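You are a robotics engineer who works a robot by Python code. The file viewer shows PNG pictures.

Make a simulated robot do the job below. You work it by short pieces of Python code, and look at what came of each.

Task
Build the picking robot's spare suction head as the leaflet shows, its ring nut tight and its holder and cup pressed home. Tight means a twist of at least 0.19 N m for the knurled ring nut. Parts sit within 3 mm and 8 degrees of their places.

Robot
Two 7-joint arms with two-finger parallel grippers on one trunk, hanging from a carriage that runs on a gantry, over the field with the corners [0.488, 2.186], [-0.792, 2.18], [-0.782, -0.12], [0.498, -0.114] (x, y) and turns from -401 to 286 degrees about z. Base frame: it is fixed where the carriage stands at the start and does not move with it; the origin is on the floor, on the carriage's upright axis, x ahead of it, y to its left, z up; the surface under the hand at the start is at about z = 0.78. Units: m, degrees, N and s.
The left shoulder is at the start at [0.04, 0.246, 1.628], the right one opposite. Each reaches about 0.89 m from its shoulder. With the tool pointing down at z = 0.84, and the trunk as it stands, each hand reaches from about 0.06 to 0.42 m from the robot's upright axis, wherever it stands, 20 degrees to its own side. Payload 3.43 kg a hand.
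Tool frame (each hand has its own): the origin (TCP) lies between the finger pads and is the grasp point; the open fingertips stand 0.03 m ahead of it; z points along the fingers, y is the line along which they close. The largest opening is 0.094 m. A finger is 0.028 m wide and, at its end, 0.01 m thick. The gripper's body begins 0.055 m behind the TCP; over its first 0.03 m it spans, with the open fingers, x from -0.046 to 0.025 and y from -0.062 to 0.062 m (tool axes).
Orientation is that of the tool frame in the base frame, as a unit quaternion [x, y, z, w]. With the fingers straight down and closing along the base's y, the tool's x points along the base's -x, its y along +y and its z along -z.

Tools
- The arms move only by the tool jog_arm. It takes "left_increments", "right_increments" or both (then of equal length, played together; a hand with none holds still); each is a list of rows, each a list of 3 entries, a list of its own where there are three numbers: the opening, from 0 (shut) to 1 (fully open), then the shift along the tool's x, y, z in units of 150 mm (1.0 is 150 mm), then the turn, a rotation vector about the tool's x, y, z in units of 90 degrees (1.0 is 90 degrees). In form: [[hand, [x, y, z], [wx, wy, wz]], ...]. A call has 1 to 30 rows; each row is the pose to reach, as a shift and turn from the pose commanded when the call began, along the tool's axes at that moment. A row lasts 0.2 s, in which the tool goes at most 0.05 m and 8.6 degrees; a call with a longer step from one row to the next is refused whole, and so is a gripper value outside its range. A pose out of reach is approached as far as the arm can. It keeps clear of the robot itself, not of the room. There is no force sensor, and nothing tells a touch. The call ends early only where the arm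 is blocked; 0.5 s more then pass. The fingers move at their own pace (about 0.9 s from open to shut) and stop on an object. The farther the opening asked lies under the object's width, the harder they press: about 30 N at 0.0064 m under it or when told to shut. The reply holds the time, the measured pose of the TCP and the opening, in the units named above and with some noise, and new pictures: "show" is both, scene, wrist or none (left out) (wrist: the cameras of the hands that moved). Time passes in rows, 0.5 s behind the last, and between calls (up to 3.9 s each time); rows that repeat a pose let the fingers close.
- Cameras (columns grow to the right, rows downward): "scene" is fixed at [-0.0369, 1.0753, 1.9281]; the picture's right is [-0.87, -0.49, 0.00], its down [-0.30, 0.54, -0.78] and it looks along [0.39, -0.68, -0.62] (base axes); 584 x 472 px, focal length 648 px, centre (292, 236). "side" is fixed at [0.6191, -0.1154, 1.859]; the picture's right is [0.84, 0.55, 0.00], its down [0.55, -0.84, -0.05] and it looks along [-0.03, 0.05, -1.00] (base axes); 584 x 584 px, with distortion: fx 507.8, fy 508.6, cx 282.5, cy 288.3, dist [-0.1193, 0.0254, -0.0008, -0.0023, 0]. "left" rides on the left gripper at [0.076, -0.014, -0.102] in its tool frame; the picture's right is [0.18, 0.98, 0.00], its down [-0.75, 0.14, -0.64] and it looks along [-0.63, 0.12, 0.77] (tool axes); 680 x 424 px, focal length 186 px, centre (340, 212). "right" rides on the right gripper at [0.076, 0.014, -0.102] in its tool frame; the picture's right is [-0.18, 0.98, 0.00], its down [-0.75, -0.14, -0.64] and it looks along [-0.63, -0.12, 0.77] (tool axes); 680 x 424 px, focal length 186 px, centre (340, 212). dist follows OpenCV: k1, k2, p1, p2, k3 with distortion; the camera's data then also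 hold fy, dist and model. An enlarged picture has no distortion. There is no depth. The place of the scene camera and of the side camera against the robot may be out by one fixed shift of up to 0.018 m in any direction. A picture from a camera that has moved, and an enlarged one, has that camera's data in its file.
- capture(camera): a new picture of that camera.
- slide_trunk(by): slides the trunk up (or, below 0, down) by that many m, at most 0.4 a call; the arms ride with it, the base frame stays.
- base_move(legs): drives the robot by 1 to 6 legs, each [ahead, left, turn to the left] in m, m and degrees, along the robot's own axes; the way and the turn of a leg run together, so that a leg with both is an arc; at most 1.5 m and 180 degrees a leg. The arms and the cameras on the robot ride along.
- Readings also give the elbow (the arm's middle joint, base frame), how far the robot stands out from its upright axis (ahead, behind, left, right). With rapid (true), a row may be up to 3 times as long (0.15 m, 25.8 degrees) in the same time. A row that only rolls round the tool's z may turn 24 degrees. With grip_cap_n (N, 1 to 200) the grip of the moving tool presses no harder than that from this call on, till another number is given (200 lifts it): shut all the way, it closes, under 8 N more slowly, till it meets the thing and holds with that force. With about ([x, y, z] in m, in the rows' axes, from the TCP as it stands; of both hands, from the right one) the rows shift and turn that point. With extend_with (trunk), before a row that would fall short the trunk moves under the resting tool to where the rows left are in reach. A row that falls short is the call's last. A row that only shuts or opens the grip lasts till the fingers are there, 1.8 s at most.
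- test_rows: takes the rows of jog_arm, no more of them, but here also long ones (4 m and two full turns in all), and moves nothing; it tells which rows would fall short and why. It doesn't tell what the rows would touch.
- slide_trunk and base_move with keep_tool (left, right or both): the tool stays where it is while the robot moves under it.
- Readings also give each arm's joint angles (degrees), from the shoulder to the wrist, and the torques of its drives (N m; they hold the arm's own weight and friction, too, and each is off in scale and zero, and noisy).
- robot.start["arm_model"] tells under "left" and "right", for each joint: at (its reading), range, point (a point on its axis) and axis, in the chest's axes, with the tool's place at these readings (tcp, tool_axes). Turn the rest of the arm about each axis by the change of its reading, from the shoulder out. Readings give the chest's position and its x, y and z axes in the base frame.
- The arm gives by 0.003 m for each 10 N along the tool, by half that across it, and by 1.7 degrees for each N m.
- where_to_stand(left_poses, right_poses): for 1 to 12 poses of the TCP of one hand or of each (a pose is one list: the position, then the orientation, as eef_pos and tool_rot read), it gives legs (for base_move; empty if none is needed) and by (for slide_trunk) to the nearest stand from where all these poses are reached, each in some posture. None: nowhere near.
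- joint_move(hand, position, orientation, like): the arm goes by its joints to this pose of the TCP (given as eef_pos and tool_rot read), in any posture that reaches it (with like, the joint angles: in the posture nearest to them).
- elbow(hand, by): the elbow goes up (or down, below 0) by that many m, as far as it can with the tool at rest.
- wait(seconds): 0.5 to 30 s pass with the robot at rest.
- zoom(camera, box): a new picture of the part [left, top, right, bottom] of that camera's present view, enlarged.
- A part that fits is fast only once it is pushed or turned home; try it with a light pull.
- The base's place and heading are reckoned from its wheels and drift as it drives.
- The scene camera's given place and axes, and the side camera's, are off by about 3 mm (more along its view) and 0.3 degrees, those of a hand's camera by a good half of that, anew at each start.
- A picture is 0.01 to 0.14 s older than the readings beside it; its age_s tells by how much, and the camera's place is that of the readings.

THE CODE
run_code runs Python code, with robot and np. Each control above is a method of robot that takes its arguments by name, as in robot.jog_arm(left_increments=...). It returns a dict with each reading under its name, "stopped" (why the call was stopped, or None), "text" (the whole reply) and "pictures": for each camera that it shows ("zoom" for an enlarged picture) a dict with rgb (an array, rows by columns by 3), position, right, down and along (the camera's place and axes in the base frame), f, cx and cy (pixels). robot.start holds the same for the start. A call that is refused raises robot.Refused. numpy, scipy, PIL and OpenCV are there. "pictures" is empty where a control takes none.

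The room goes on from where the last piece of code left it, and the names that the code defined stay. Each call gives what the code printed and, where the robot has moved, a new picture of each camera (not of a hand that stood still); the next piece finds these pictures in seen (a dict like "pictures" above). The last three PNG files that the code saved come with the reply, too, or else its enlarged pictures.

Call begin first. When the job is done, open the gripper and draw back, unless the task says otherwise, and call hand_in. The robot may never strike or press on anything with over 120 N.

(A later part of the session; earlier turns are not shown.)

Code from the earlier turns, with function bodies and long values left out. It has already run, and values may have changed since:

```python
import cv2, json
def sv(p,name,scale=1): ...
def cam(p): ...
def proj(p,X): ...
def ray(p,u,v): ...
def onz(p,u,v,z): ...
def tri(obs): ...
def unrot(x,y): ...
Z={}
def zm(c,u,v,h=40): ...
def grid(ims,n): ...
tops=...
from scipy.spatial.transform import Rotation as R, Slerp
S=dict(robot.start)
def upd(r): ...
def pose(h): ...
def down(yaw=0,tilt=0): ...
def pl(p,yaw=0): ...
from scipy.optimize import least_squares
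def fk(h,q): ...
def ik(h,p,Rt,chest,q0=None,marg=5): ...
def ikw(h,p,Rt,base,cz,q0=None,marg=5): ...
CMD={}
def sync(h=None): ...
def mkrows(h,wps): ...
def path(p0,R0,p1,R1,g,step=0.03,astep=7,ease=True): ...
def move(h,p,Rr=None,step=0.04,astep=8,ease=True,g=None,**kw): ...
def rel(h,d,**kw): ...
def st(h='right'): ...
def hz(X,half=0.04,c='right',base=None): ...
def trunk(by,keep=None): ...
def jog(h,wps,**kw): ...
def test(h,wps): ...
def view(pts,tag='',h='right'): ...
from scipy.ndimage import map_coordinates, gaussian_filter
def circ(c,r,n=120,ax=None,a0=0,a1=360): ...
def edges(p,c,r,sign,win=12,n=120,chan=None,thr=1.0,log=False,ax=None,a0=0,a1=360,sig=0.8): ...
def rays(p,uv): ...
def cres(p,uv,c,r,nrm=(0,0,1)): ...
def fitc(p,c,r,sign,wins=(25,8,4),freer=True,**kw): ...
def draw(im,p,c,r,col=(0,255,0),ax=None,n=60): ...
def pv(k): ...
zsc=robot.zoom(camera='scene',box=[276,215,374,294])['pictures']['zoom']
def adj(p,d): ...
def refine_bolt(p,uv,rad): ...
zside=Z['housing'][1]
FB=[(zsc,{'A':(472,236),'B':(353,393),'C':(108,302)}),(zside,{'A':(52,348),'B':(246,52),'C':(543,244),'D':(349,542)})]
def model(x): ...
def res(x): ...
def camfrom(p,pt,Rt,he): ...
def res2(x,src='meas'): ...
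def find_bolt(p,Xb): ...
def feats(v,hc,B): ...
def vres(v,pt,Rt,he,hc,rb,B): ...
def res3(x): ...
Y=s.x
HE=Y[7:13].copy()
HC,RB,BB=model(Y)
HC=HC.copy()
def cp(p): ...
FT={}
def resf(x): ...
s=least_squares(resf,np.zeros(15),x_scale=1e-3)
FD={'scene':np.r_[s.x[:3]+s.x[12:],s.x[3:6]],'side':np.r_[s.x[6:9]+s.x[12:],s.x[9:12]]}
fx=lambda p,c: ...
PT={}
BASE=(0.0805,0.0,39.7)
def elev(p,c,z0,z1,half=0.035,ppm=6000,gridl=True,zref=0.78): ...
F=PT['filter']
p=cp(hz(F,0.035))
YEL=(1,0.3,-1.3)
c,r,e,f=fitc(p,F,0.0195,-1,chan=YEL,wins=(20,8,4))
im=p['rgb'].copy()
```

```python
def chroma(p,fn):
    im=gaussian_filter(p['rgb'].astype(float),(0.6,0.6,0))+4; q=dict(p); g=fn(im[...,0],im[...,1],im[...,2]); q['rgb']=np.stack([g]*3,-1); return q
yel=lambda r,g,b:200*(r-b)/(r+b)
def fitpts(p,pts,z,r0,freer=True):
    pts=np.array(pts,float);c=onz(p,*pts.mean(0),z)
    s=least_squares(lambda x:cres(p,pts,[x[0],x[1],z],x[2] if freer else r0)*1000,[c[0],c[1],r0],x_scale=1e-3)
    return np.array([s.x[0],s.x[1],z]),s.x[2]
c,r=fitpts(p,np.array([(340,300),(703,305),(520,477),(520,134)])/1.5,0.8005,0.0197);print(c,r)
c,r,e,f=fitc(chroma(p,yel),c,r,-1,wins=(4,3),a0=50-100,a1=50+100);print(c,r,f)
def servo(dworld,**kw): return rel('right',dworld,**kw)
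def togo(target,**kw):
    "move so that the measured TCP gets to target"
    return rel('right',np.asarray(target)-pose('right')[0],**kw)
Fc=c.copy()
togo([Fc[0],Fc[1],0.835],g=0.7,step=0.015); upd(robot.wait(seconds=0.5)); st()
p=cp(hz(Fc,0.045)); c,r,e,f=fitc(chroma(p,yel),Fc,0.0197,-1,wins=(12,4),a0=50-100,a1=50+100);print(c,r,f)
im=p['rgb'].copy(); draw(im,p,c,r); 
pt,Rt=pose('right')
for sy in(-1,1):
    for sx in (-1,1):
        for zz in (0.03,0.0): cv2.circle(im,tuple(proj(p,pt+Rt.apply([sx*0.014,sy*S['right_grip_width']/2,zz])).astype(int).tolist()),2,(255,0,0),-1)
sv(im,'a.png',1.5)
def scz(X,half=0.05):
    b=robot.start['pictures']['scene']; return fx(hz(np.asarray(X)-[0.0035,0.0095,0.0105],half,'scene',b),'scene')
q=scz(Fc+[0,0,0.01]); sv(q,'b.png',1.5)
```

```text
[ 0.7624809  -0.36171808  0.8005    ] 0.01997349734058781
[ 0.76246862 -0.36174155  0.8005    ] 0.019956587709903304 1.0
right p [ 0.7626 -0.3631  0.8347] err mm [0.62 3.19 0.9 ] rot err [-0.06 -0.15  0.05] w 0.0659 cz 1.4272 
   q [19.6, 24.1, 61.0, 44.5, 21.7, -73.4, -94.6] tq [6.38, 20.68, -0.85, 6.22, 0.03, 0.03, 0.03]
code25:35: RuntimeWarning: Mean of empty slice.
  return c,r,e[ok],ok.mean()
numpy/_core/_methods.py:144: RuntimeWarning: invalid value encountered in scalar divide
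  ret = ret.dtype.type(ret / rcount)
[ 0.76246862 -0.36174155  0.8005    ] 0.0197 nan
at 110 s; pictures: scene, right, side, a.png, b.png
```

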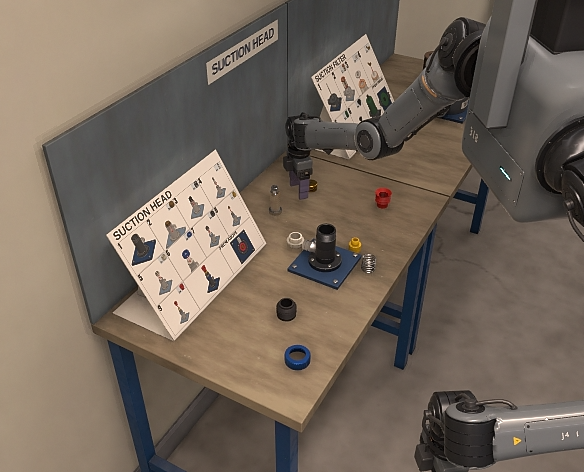

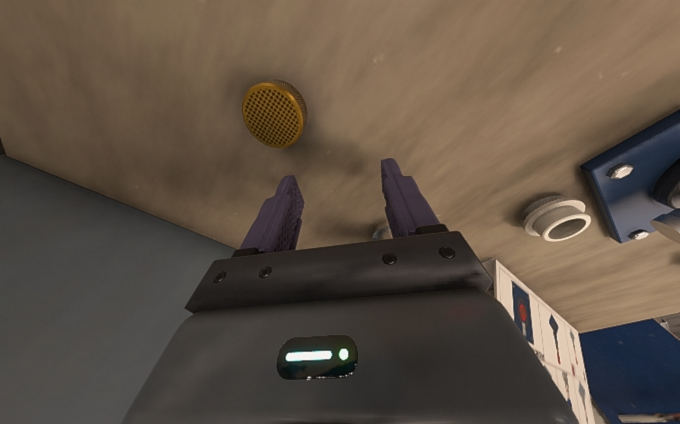

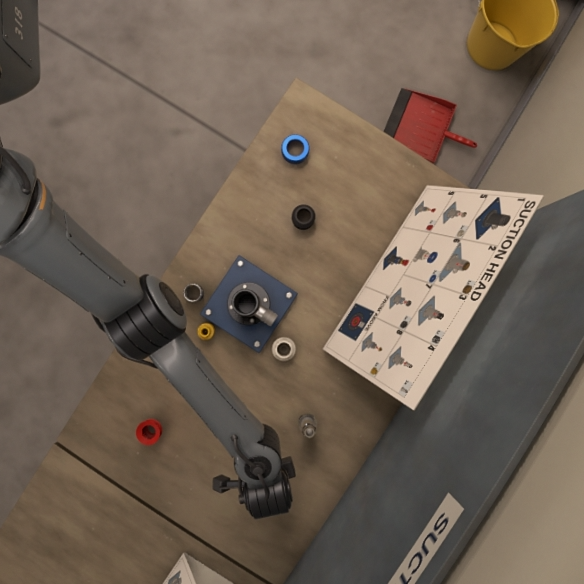

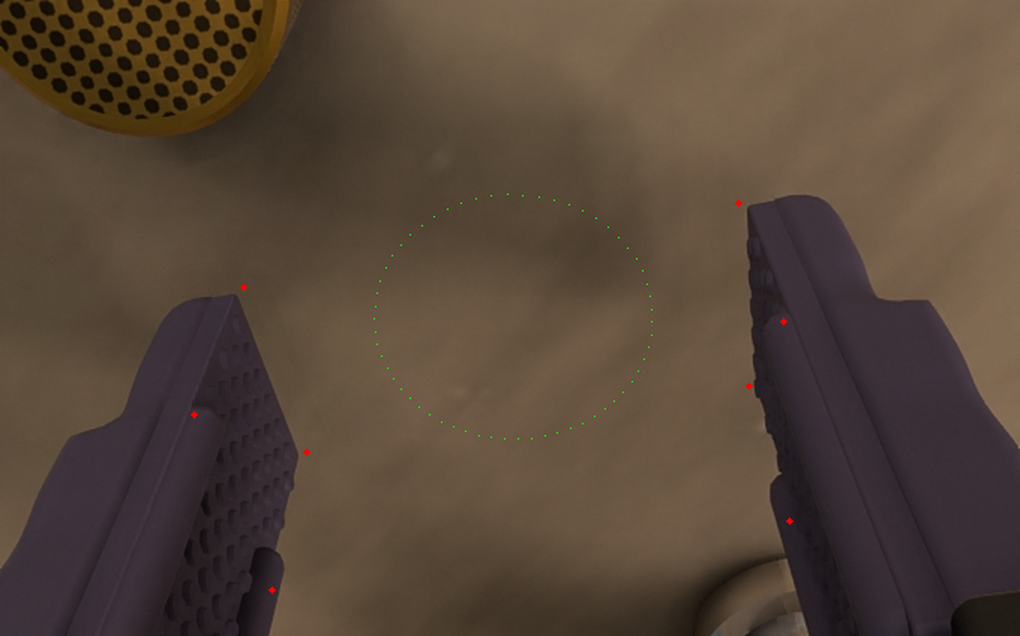

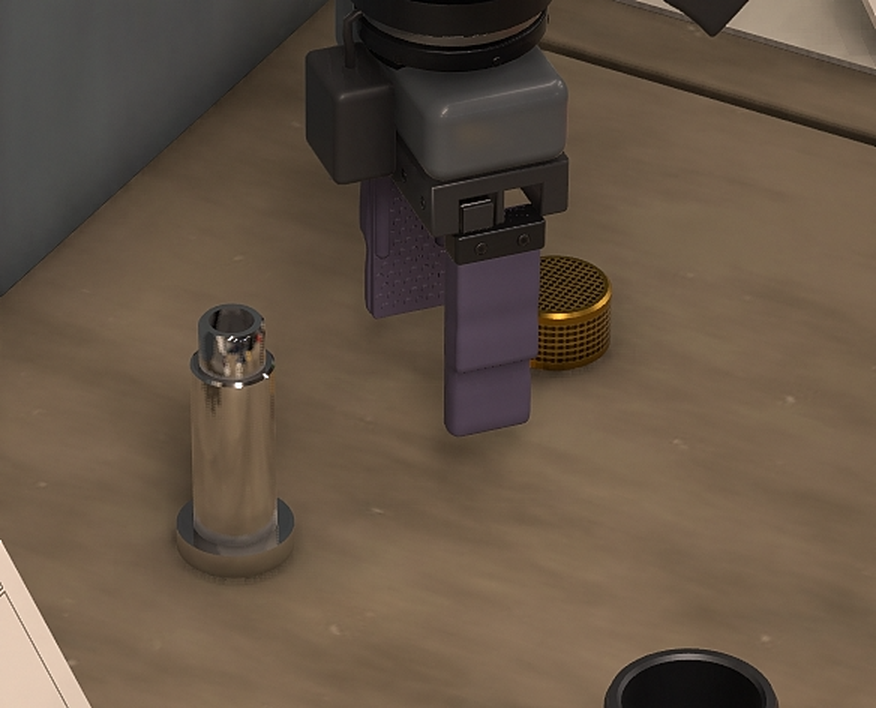

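```python
b=cp(robot.capture(camera='right')['pictures']['right']); Fn=onz(b,273,116,0.8005); print(Fn, Fn-Fc)
rel('right',[0,0,0.035],step=0.02); togo([Fn[0],Fn[1],0.87],step=0.02); upd(robot.wait(seconds=0.5)); st()
p=cp(hz(Fn,0.035)); c,r,e,f=fitc(chroma(p,yel),Fn,0.0199,-1,wins=(25,8,4),a0=50-100,a1=50+100);print(c,r,f)
im=p['rgb'].copy(); draw(im,p,c,r); sv(im,'a.png',1.5); Fc=c
s0=robot.start['pictures']['scene']['rgb'];s1=robot.capture(camera='scene')['pictures']['scene']['rgb']
sv(grid([s0[160:390,240:420],s1[160:390,240:420]],2),'b.png',3)
```

```text
[ 0.75371617 -0.42825331  0.8005    ] [-0.00875245 -0.06651176  0.        ]
right p [ 0.7535 -0.4292  0.8677] err mm [ 0.8   1.24 -1.2 ] rot err [-0.06 -0.15  0.05] w 0.0659 cz 1.4272 
   q [16.5, 28.7, 65.7, 46.2, 18.7, -78.0, -97.2] tq [5.03, 23.14, -0.73, 6.58, 0.04, 0.05, 0.02]
[ 0.75495728 -0.42628183  0.8005    ] 0.020028992060983762 1.0
at 113 s; pictures: scene, right, side, a.png, b.png
```

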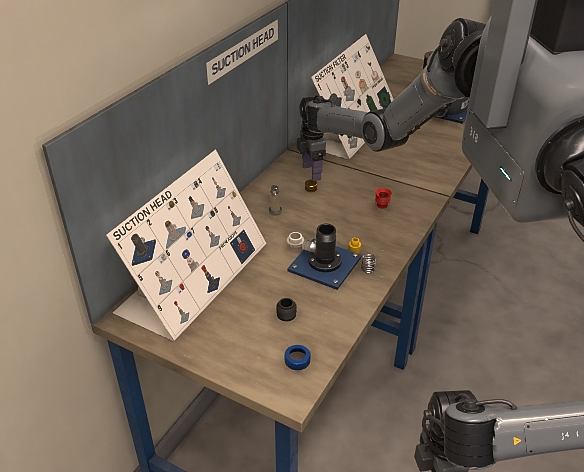

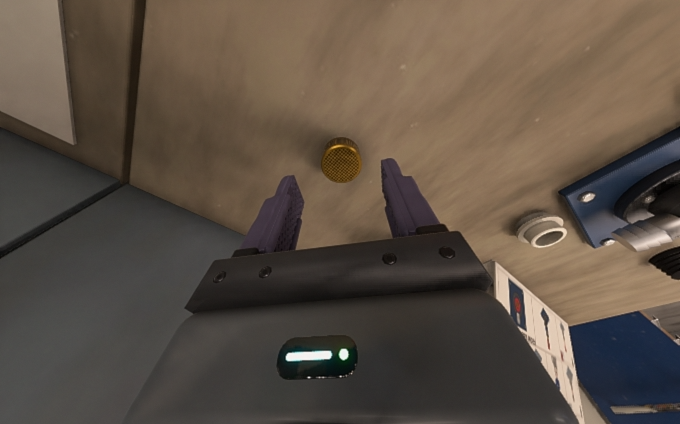

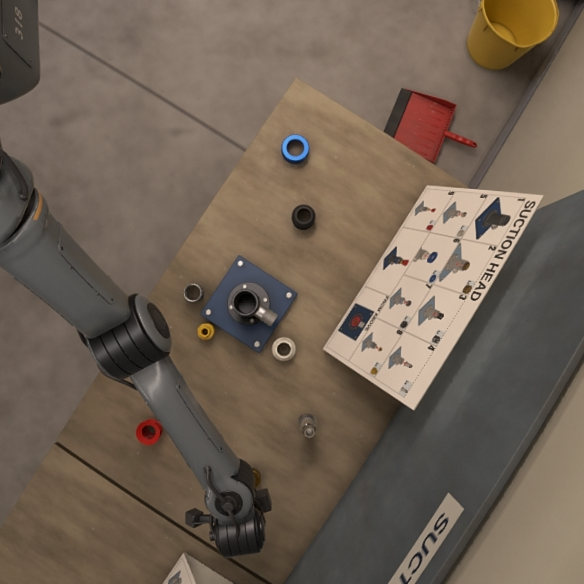

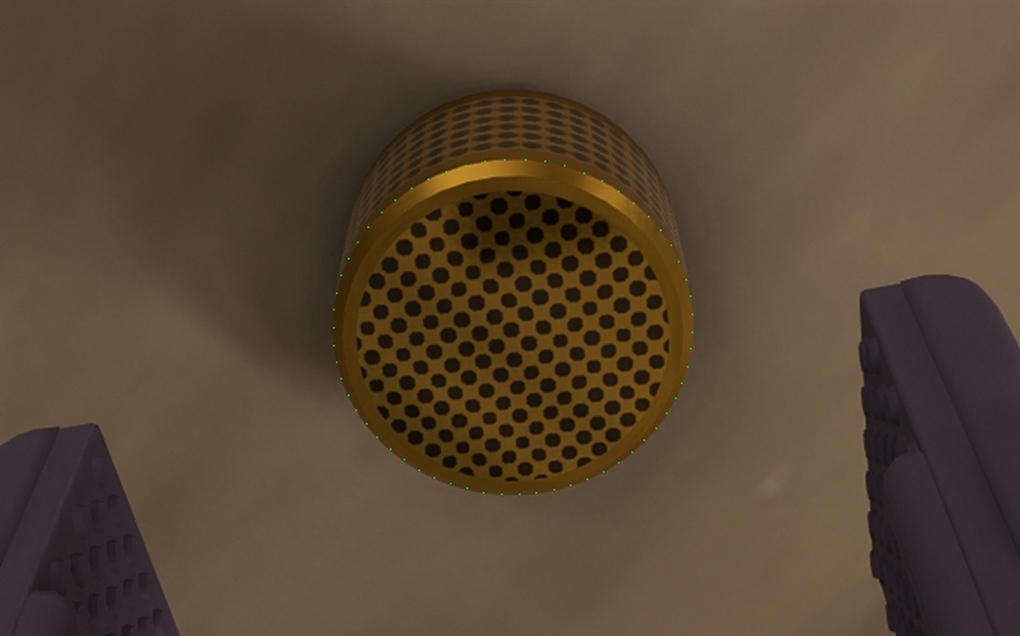

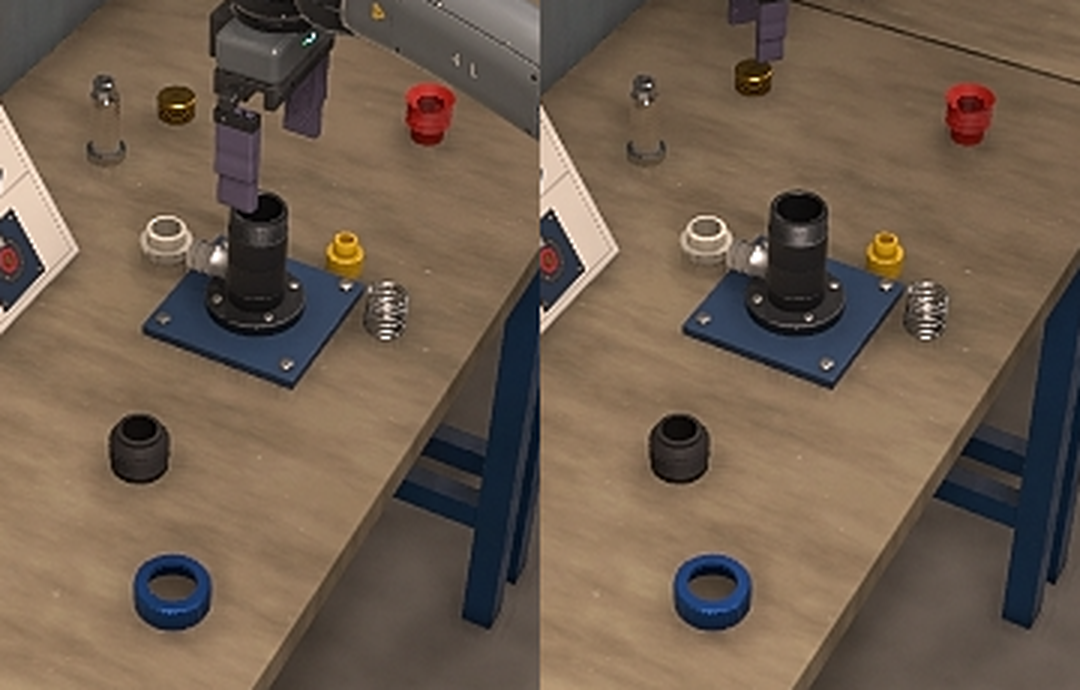

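```python
rel('right',[0,0,0.02]); trunk(-0.02)
togo([Fc[0],Fc[1],0.835],step=0.015); upd(robot.wait(seconds=0.5)); st()
def locate(c0,r0,fn,sign,half=0.04,wins=(20,8,4),yaw=None,span=100,show='a.png',freer=True,**kw):
    p=cp(hz(c0,half))
    if yaw is None: yaw=np.degrees(np.arctan2(*(-pose('right')[1].apply([1,0,0]))[[1,0]]))
    c,r,e,f=fitc(chroma(p,fn) if fn else p,c0,r0,sign,wins=wins,a0=yaw-span,a1=yaw+span,freer=freer,**kw)
    pt,Rt=pose('right'); t=Rt.inv().apply(c-pt)
    print('centre',c.round(4),'r',round(r,5),'inl',round(f,2),len(e),'in tool mm',(t*1000).round(2))
    if show:
        im=p['rgb'].copy(); draw(im,p,c,r); sv(im,show,1.5)
    return c,r,f,p
c,r,f,p=locate(Fc,0.02,yel,-1)
assert f>0.7 and np.linalg.norm(c-Fc)<0.004
togo([c[0],c[1],0.8215],step=0.008); upd(robot.wait(seconds=0.5)); st()
c,r,f,p=locate(c,0.02,yel,-1)
sv(scz(Fc+[0,0,0.01]),'b.png',1.5)
```

```text
right p [ 0.7554 -0.4267  0.8344] err mm [ 1.15  1.22 -1.7 ] rot err [-0.06 -0.15 -0.05] w 0.0659 cz 1.4077 
   q [17.9, 29.7, 66.1, 41.7, 19.5, -74.7, -98.4] tq [4.92, 23.15, -0.7, 6.58, 0.03, 0.02, -0.01]
centre [ 0.7548 -0.4264  0.8005] r 0.01996 inl 1.0 120 in tool mm [ 0.16  0.73 33.9 ]
right p [ 0.7532 -0.424   0.8229] err mm [-0.48  3.61 -0.3 ] rot err [ 0.05 -0.1  -0.1 ] w 0.0659 cz 1.4077 
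   q [18.5, 30.4, 66.6, 38.3, 18.4, -72.1, -97.6] tq [5.04, 23.2, -0.72, 6.3, 0.04, 0.06, 0.01]
centre [ 0.7538 -0.4248  0.8005] r 0.02006 inl 1.0 120 in tool mm [ 0.22 -0.95 22.4 ]
at 118 s; pictures: scene, right, left, side, a.png, b.png
```

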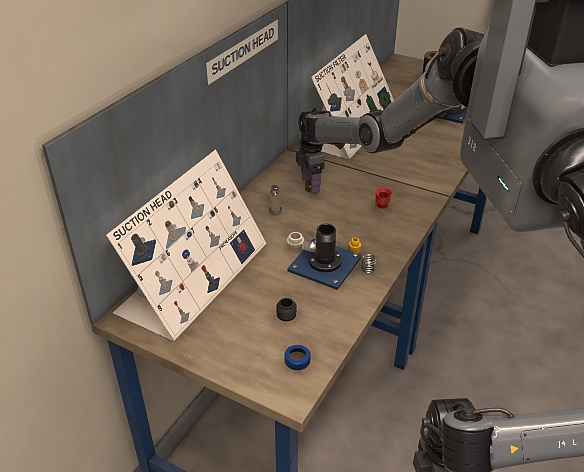

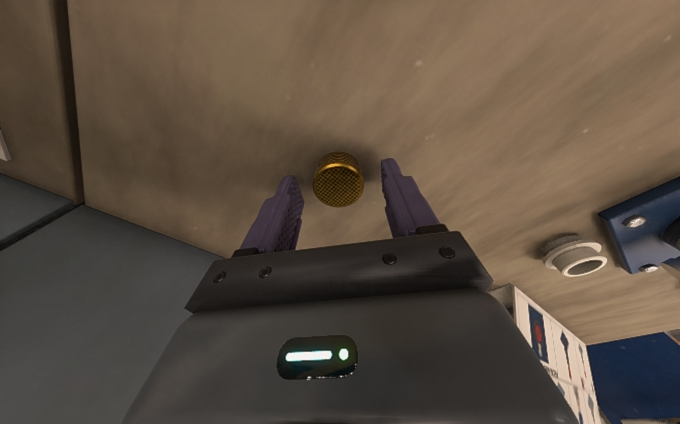

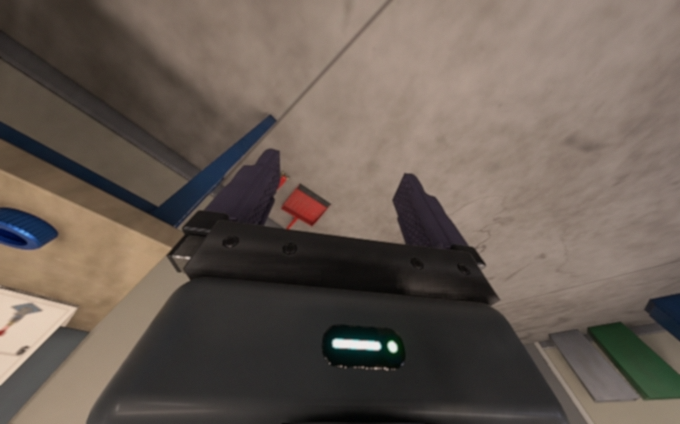

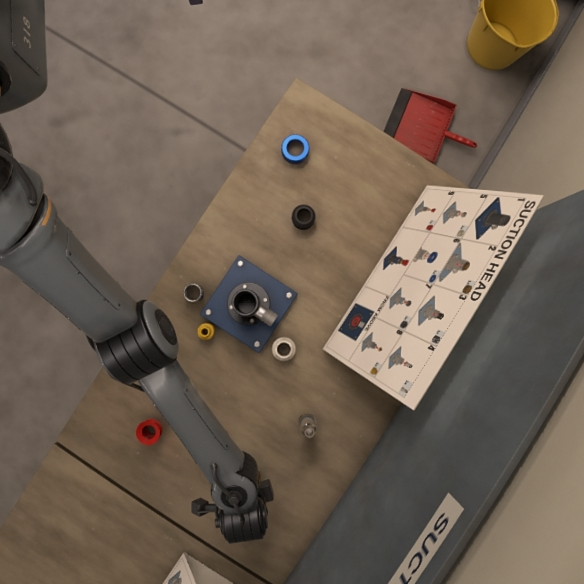

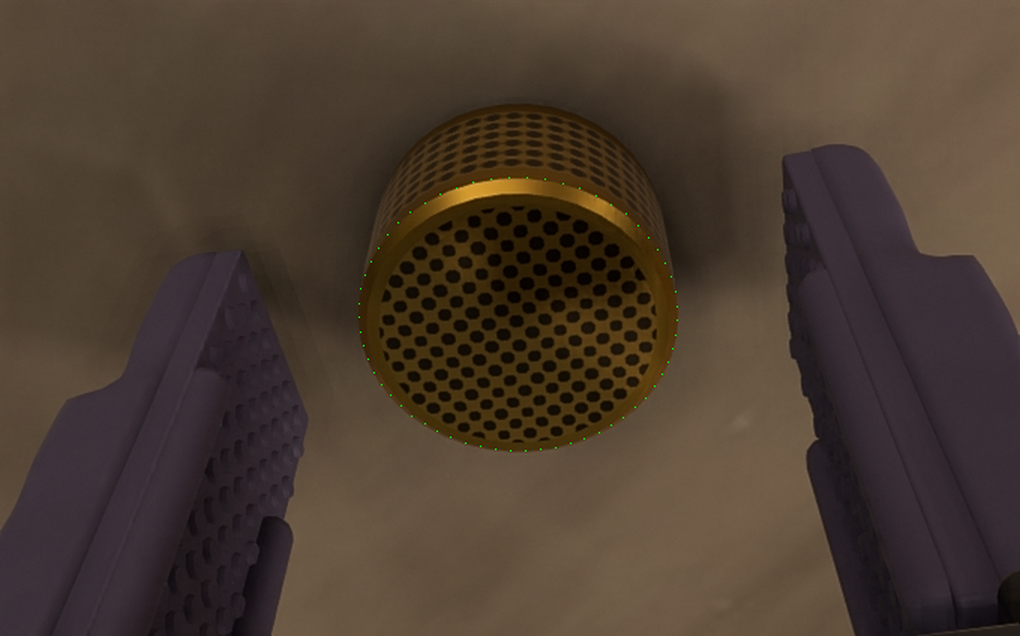

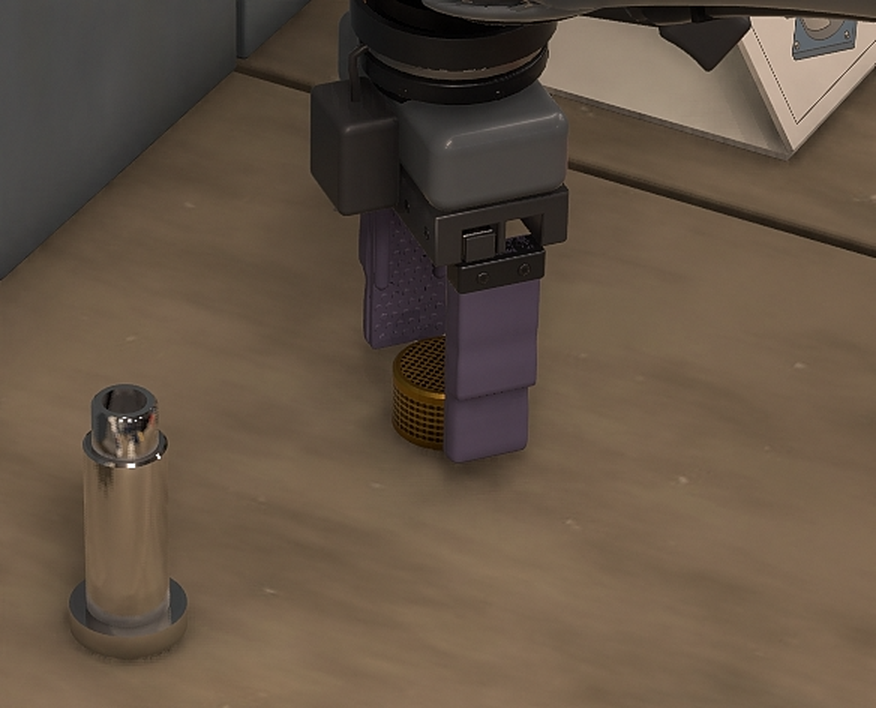

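```python
def relt(d,**kw): return rel('right',CMD['right'][1].apply(d),**kw)
def grip(g,cap=None,n=1,h='right'):
    kw={} if cap is None else {'grip_cap_n':cap}
    r=jog(h,[(g,*CMD[h])]*n,**kw); return S[h+'_grip_width']
relt([0,-0.0008,0.0015])
print(grip(0,12)); upd(robot.wait(seconds=0.5)); st()
c,r,f,p=locate(c,0.02,yel,-1,span=70,show=None)
rel('right',[0,0,0.03],step=0.01); st()
pt,Rt=pose('right'); c,r,f,p=locate(pt+Rt.apply([0,0,0.021]),0.02,yel,-1,span=70)
sv(scz(pt+[0,0,-0.03]),'b.png',1.5)
```

```text
0.0387
right p [ 0.7544 -0.4269  0.8224] err mm [0.11 1.22 0.7 ] rot err [ 0.05 -0.1  -0.1 ] w 0.0382 cz 1.4077 
   q [18.6, 30.9, 66.7, 37.2, 18.0, -71.4, -97.4] tq [5.42, 23.97, -0.76, 6.18, 0.06, 0.02, 0.02]
centre [ 0.7554 -0.4264  0.8005] r 0.02025 inl 0.99 114 in tool mm [-1.01 -0.44 21.9 ]
right p [ 0.7536 -0.4268  0.8511] err mm [-0.69  1.32 -0.6 ] rot err [ 0.05 -0.1  -0.1 ] w 0.0382 cz 1.4077 
   q [16.7, 28.3, 65.3, 47.3, 20.3, -78.6, -98.5] tq [4.86, 23.31, -0.96, 6.67, 0.11, -0.07, 0.07]
centre [ 0.7542 -0.4267  0.8301] r 0.02012 inl 0.99 115 in tool mm [-0.42 -0.4  21.  ]
at 122 s; pictures: scene, right, side, a.png, b.png
```

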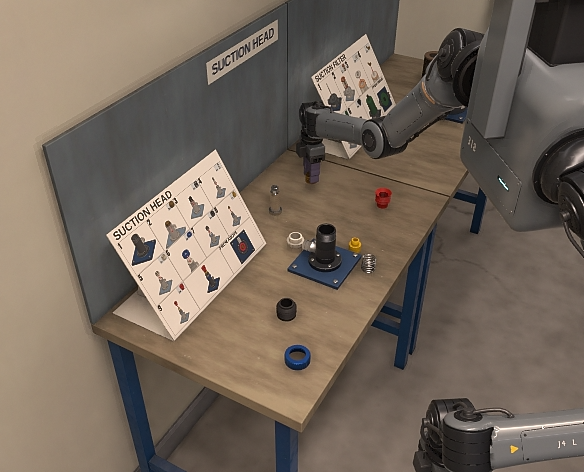

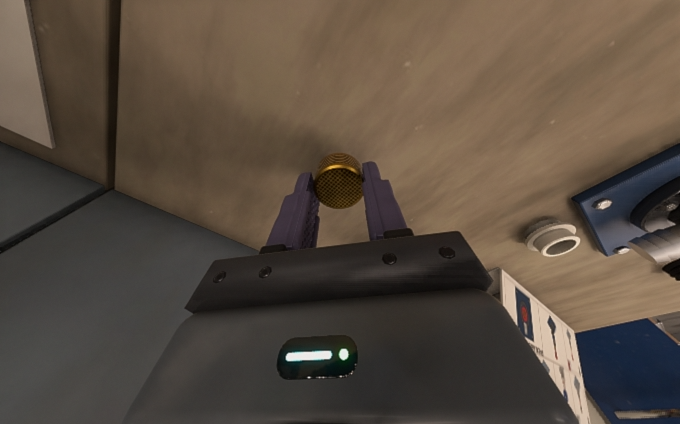

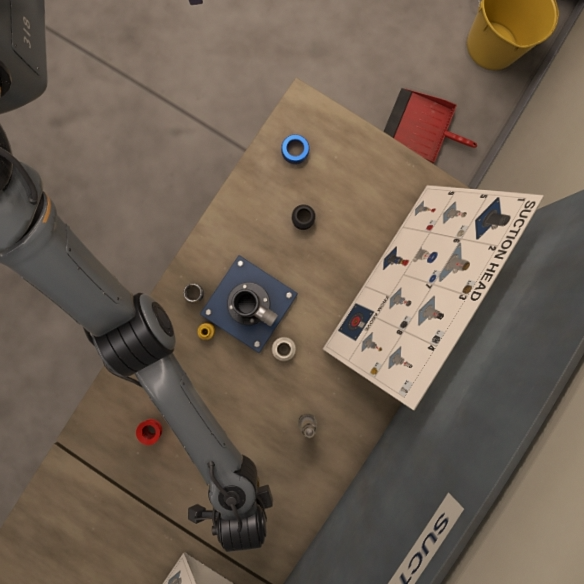

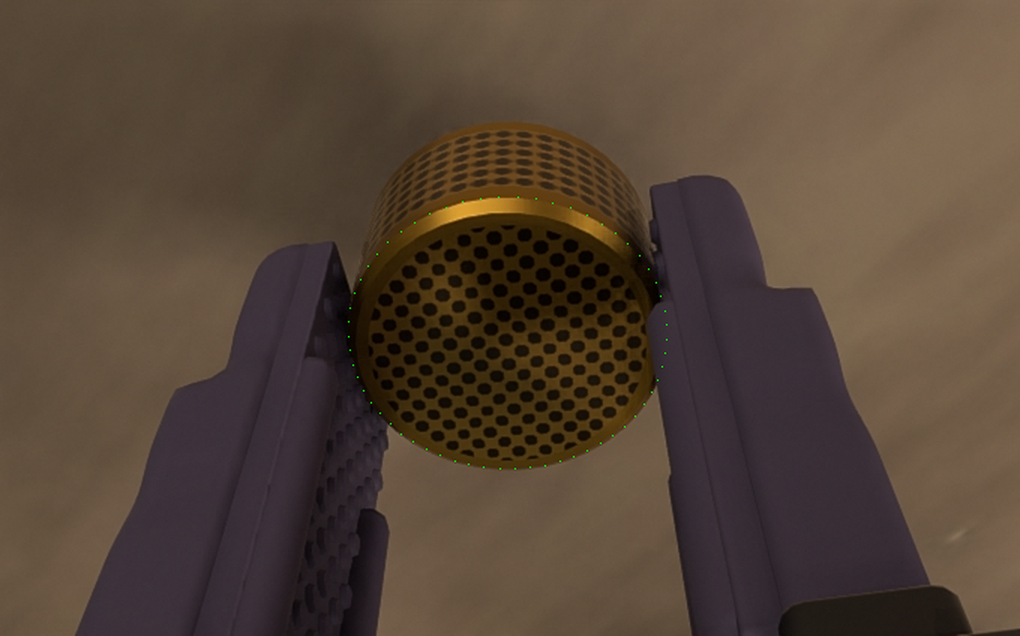

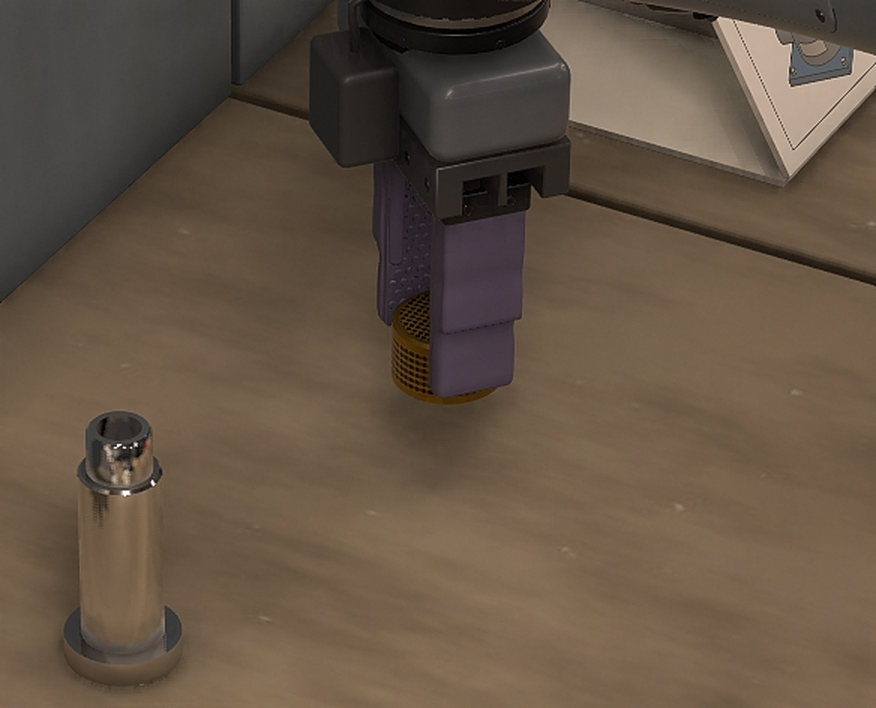

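```python
rel('right',[0,0,0.05]); trunk(0.10); 
move('right',[HC[0],HC[1],1.0],down(30)); st()
togo([HC[0],HC[1],0.953],step=0.015); upd(robot.wait(seconds=0.5)); st()
def truepose(rim=True,span=80,extra=None,verbose=True,show=None):
    pm,Rm=pose('right'); b=robot.capture(camera='right')['pictures']['right']
    yaw=np.degrees(np.arctan2(*(Rm.apply([1,0,0]))[[1,0]]))
    ob=[];ims=[]
    for k in BB:
        uv=proj(b,BB[k])
        if not(8<uv[0]<672 and 8<uv[1]<416): continue
        p=cp(hz(BB[k],0.02,'right',b)); uv=find_bolt(p,BB[k])
        if uv is None: continue
        # must be surrounded by blue plate
        ring=np.round(proj(p,circ(onz(p,*uv,BB[k][2])-[0,0,0.004],0.0085,24))).astype(int)
        if ring.min()<0 or ring[:,0].max()>679 or ring[:,1].max()>423: continue
        px=p['rgb'][ring[:,1],ring[:,0]].astype(float)
        if np.mean((px[:,2]>px[:,0]*1.1)&(px[:,1]>px[:,0]*1.02))<0.7: continue
        ob.append((p,k,uv))
    pz=cp(hz(HC,0.04,'right',b)); e=np.zeros((0,2))
    if rim:
        c,r,e,f=fitc(pz,HC,RB,1,log=True,wins=(14,6,4),a0=yaw-span,a1=yaw+span,freer=False,n=60)
    def rs(d):
        pt=pm+d[:3];Rt=R.from_rotvec(d[3:])*Rm;o=[]
        for p0,k,uv in ob: o+=list((proj(camfrom(p0,pt,Rt,HE),BB[k])-uv)/1.2)
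        if len(e): o+=list(cres(camfrom(pz,pt,Rt,HE),e,HC,RB)/0.0003)
        return np.array(o+list(d[:3]/0.001)+list(d[3:]/np.radians(0.12)))
    s=least_squares(rs,np.zeros(6),x_scale=1e-3,loss='soft_l1',f_scale=1.5); d=s.x
    pt=pm+d[:3];Rt=R.from_rotvec(d[3:])*Rm
    if verbose: print('bolts',[k for _,k,_ in ob],'rim',len(e),'cost',round(s.cost,1),'true-meas',(d[:3]*1000).round(1),np.degrees(d[3:]).round(2),'TCP-axis mm',((pt-HC)*1000).round(2),'tilt',np.degrees(Rt.apply([0,0,1])[:2]).round(2))
    return pt,Rt,camfrom(pz,pt,Rt,HE)
pt,Rt,pz=truepose()
inh=np.array([-0.0004,-0.0004,0.021])
im=pz['rgb'].copy(); draw(im,pz,HC,RB); draw(im,pz,pt+Rt.apply(inh),0.02,(255,0,0)); sv(im,'a.png',1.5)
print('bottom offset',((pt+Rt.apply(inh+[0,0,0.0215])-HC)*1000).round(2))
sv(elev(scz(HC+[0,0,0.01]),HC,0.86,0.97,0.04,8000),'b.png')
```

```text
right p [ 0.5437 -0.1229  0.9974] err mm [-4.23  0.88 -2.6 ] rot err [-0.16 -0.28  0.38] w 0.0382 cz 1.5074 
   q [-18.8, 4.0, 11.4, 113.4, 53.3, -99.1, -52.9] tq [2.69, 4.79, 1.21, 6.27, -0.07, -0.06, -0.02]
right p [ 0.5487 -0.1232  0.9549] err mm [-3.45  1.46 -0.7 ] rot err [-0.16 -0.28  0.38] w 0.0382 cz 1.5074 
   q [-14.4, -4.4, 18.4, 105.6, 51.0, -90.4, -60.5] tq [2.72, 4.43, 0.29, 6.58, 0.01, 0.0, 0.05]
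bolts ['A', 'B', 'D'] rim 47 cost 10.2 true-meas [-0.8  0.3 -1.4] [-0.16 -0.26 -0.01] TCP-axis mm [1.000e-02 8.400e-01 5.346e+01] tilt [ 0.54 -0.32]
bottom offset [ 0.96  0.46 10.97]
at 130 s; pictures: scene, right, left, side, a.png, b.png
```

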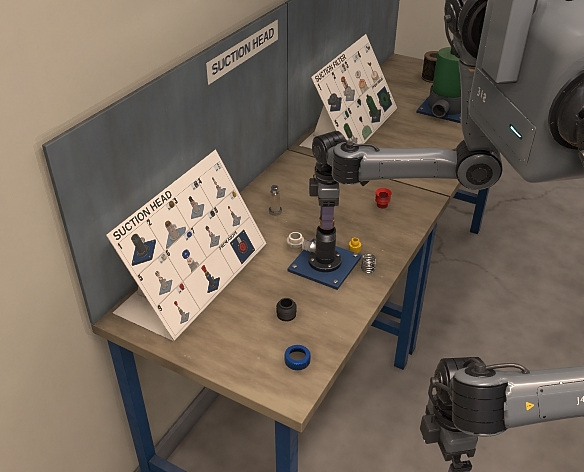

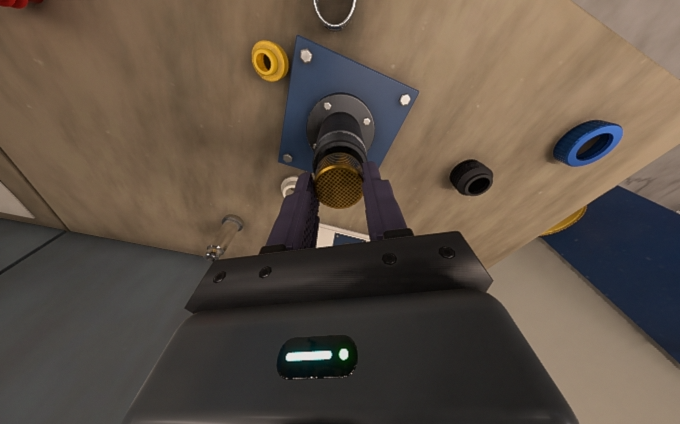

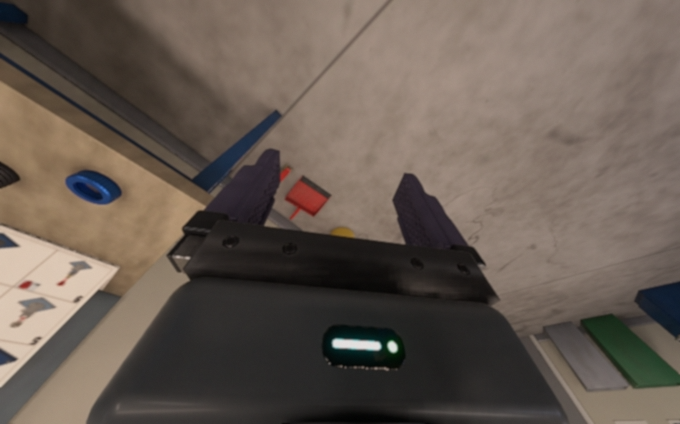

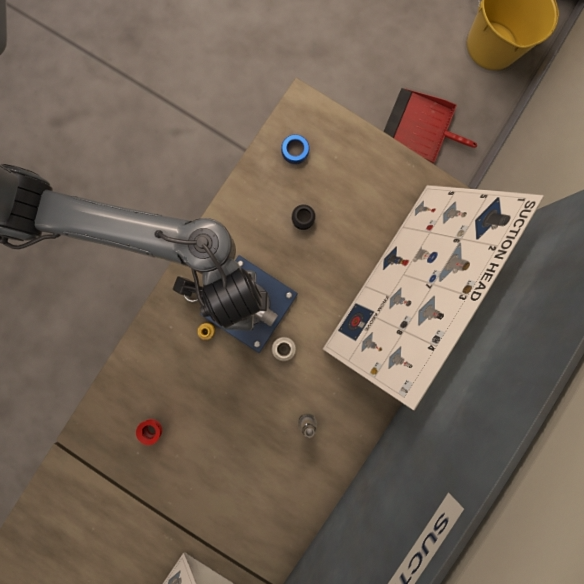

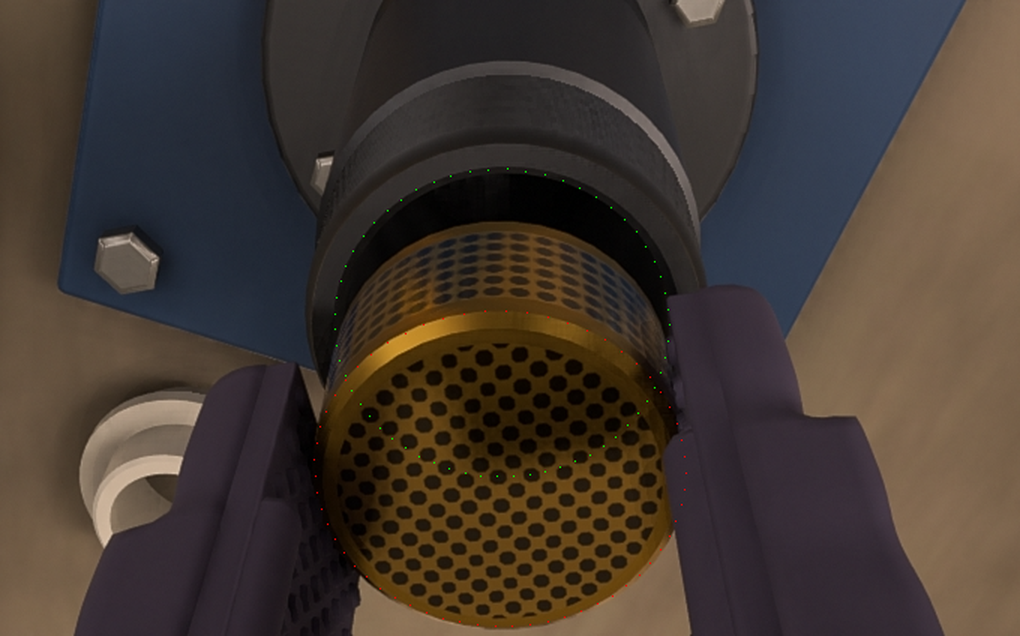

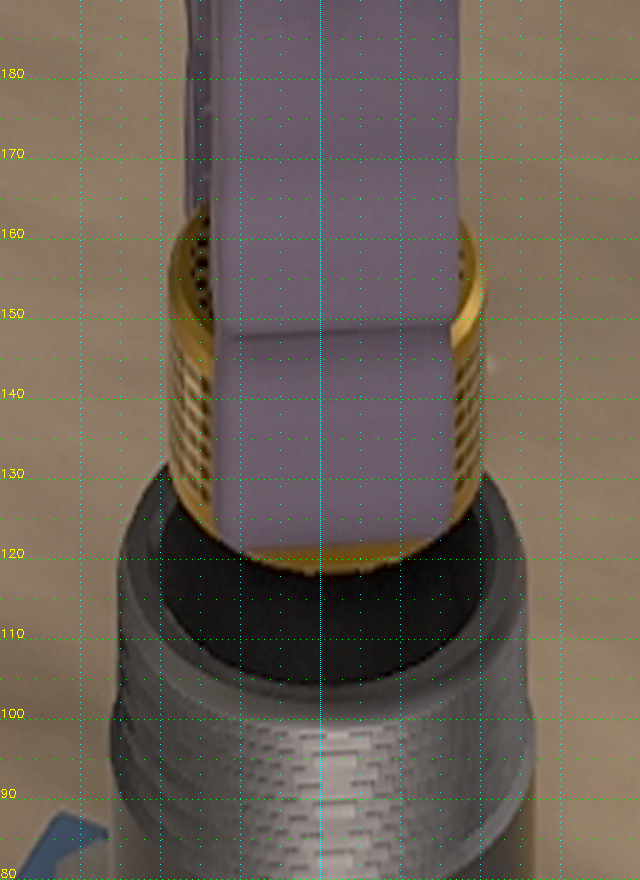

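```python
SR=np.array([-0.899,-0.438,0]); SV=np.array([0.438,-0.899,0])
Rest=R.from_rotvec(0.5*(Rt*pose('right')[1].inv()).as_rotvec())*pose('right')[1]
CMD['right']=(pt.copy(),Rest)
move('right',pt+[0.0007,0,-0.008],down(30),step=0.004); upd(robot.wait(seconds=0.5)); st()
pt,Rt,pz=truepose()
e1=elev(scz(HC+[0,0,0.01]),HC,0.86,0.97,0.04,8000)
sv(e1,'b.png'); sv(pz,'a.png',1.5)
```

```text
right p [ 0.5498 -0.1246  0.9459] err mm [ 1.16 -1.67  0.39] rot err [0.13 0.39 0.02] w 0.0382 cz 1.5074 
   q [-13.1, -5.4, 20.0, 103.6, 50.4, -89.7, -61.1] tq [2.88, 3.78, 0.04, 6.53, -0.01, -0.01, 0.0]
bolts ['A', 'B', 'D'] rim 51 cost 11.5 true-meas [-0.3  1.9 -0.5] [-0.24 -0.19 -0.08] TCP-axis mm [ 1.6   1.04 45.34] tilt [-0.2  -0.11]
at 132 s; pictures: scene, right, side, b.png, a.png
```

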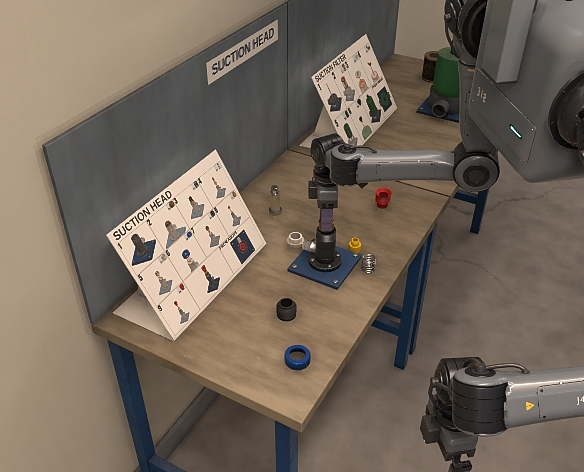

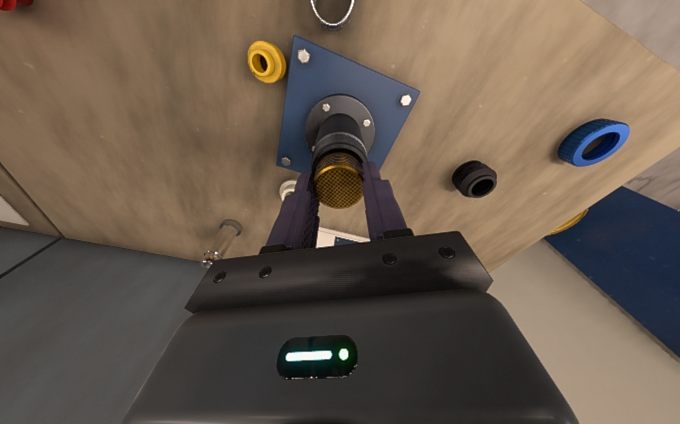

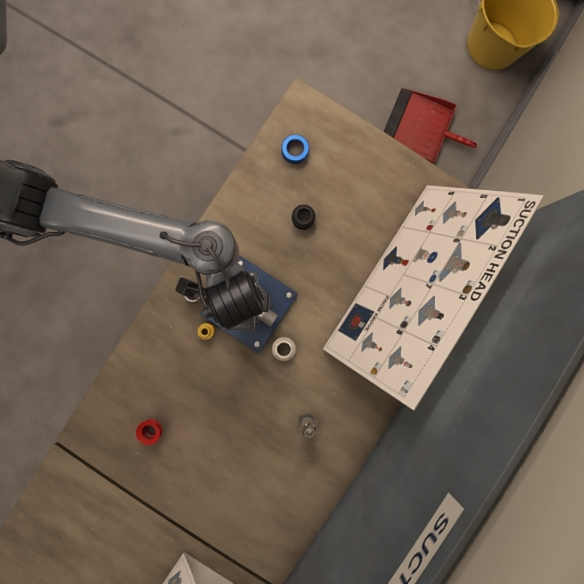

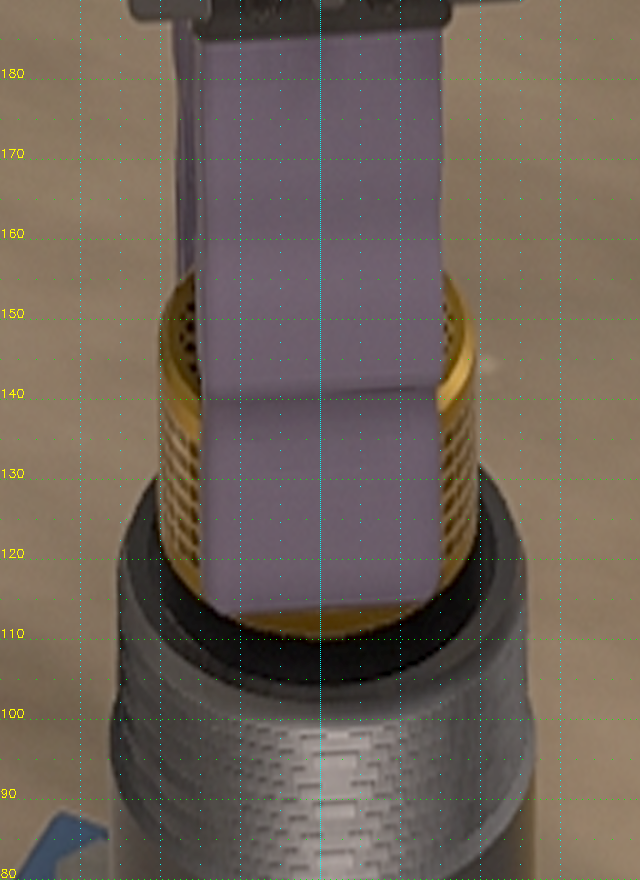

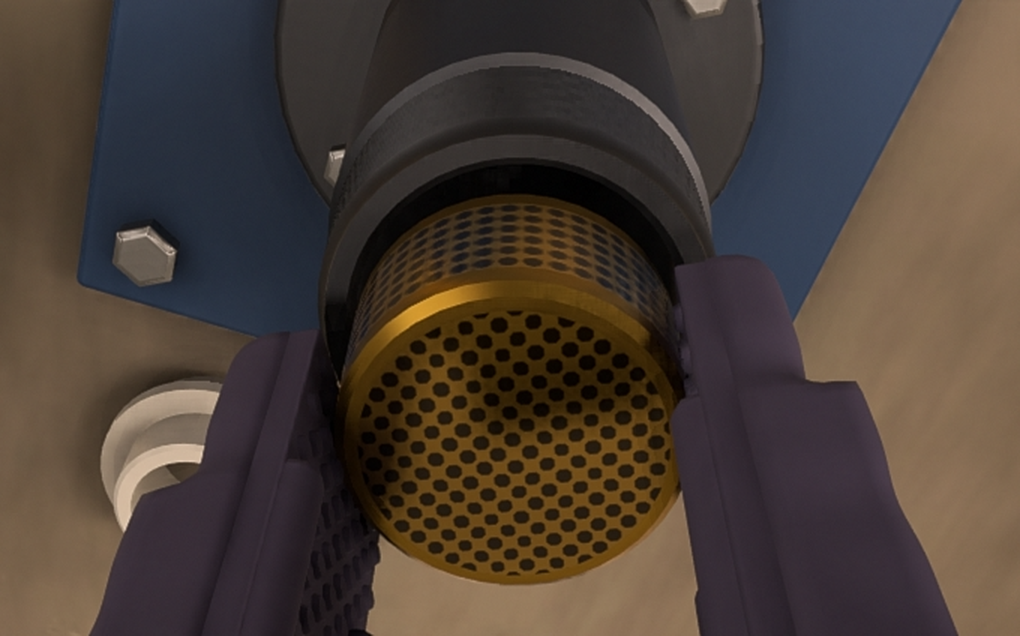

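```python
rel('right',SR*0.0005+[0,0,-0.006],step=0.003); rel('right',[0,0,-0.0055],step=0.003); upd(robot.wait(seconds=0.5)); st()
pt,Rt,pz=truepose(rim=False)
sv(elev(scz(HC+[0,0,0.01]),HC,0.86,0.97,0.04,8000),'b.png'); sv(pz,'a.png',1.5)
```

```text
right p [ 0.5512 -0.1246  0.9336] err mm [ 3.01 -1.45 -0.41] rot err [-0.01  0.47 -0.09] w 0.0382 cz 1.5074 
   q [-11.8, -7.6, 22.4, 101.6, 49.0, -87.2, -62.5] tq [2.94, 3.67, -0.05, 6.48, 0.02, -0.02, 0.04]
bolts ['A', 'B', 'D'] rim 0 cost 1.8 true-meas [-0.8  1.1  0.4] [ 0.05  0.04 -0.01] TCP-axis mm [ 2.47  0.23 33.97] tilt [-0.51  0.04]
at 134 s; pictures: scene, right, side, b.png, a.png
```

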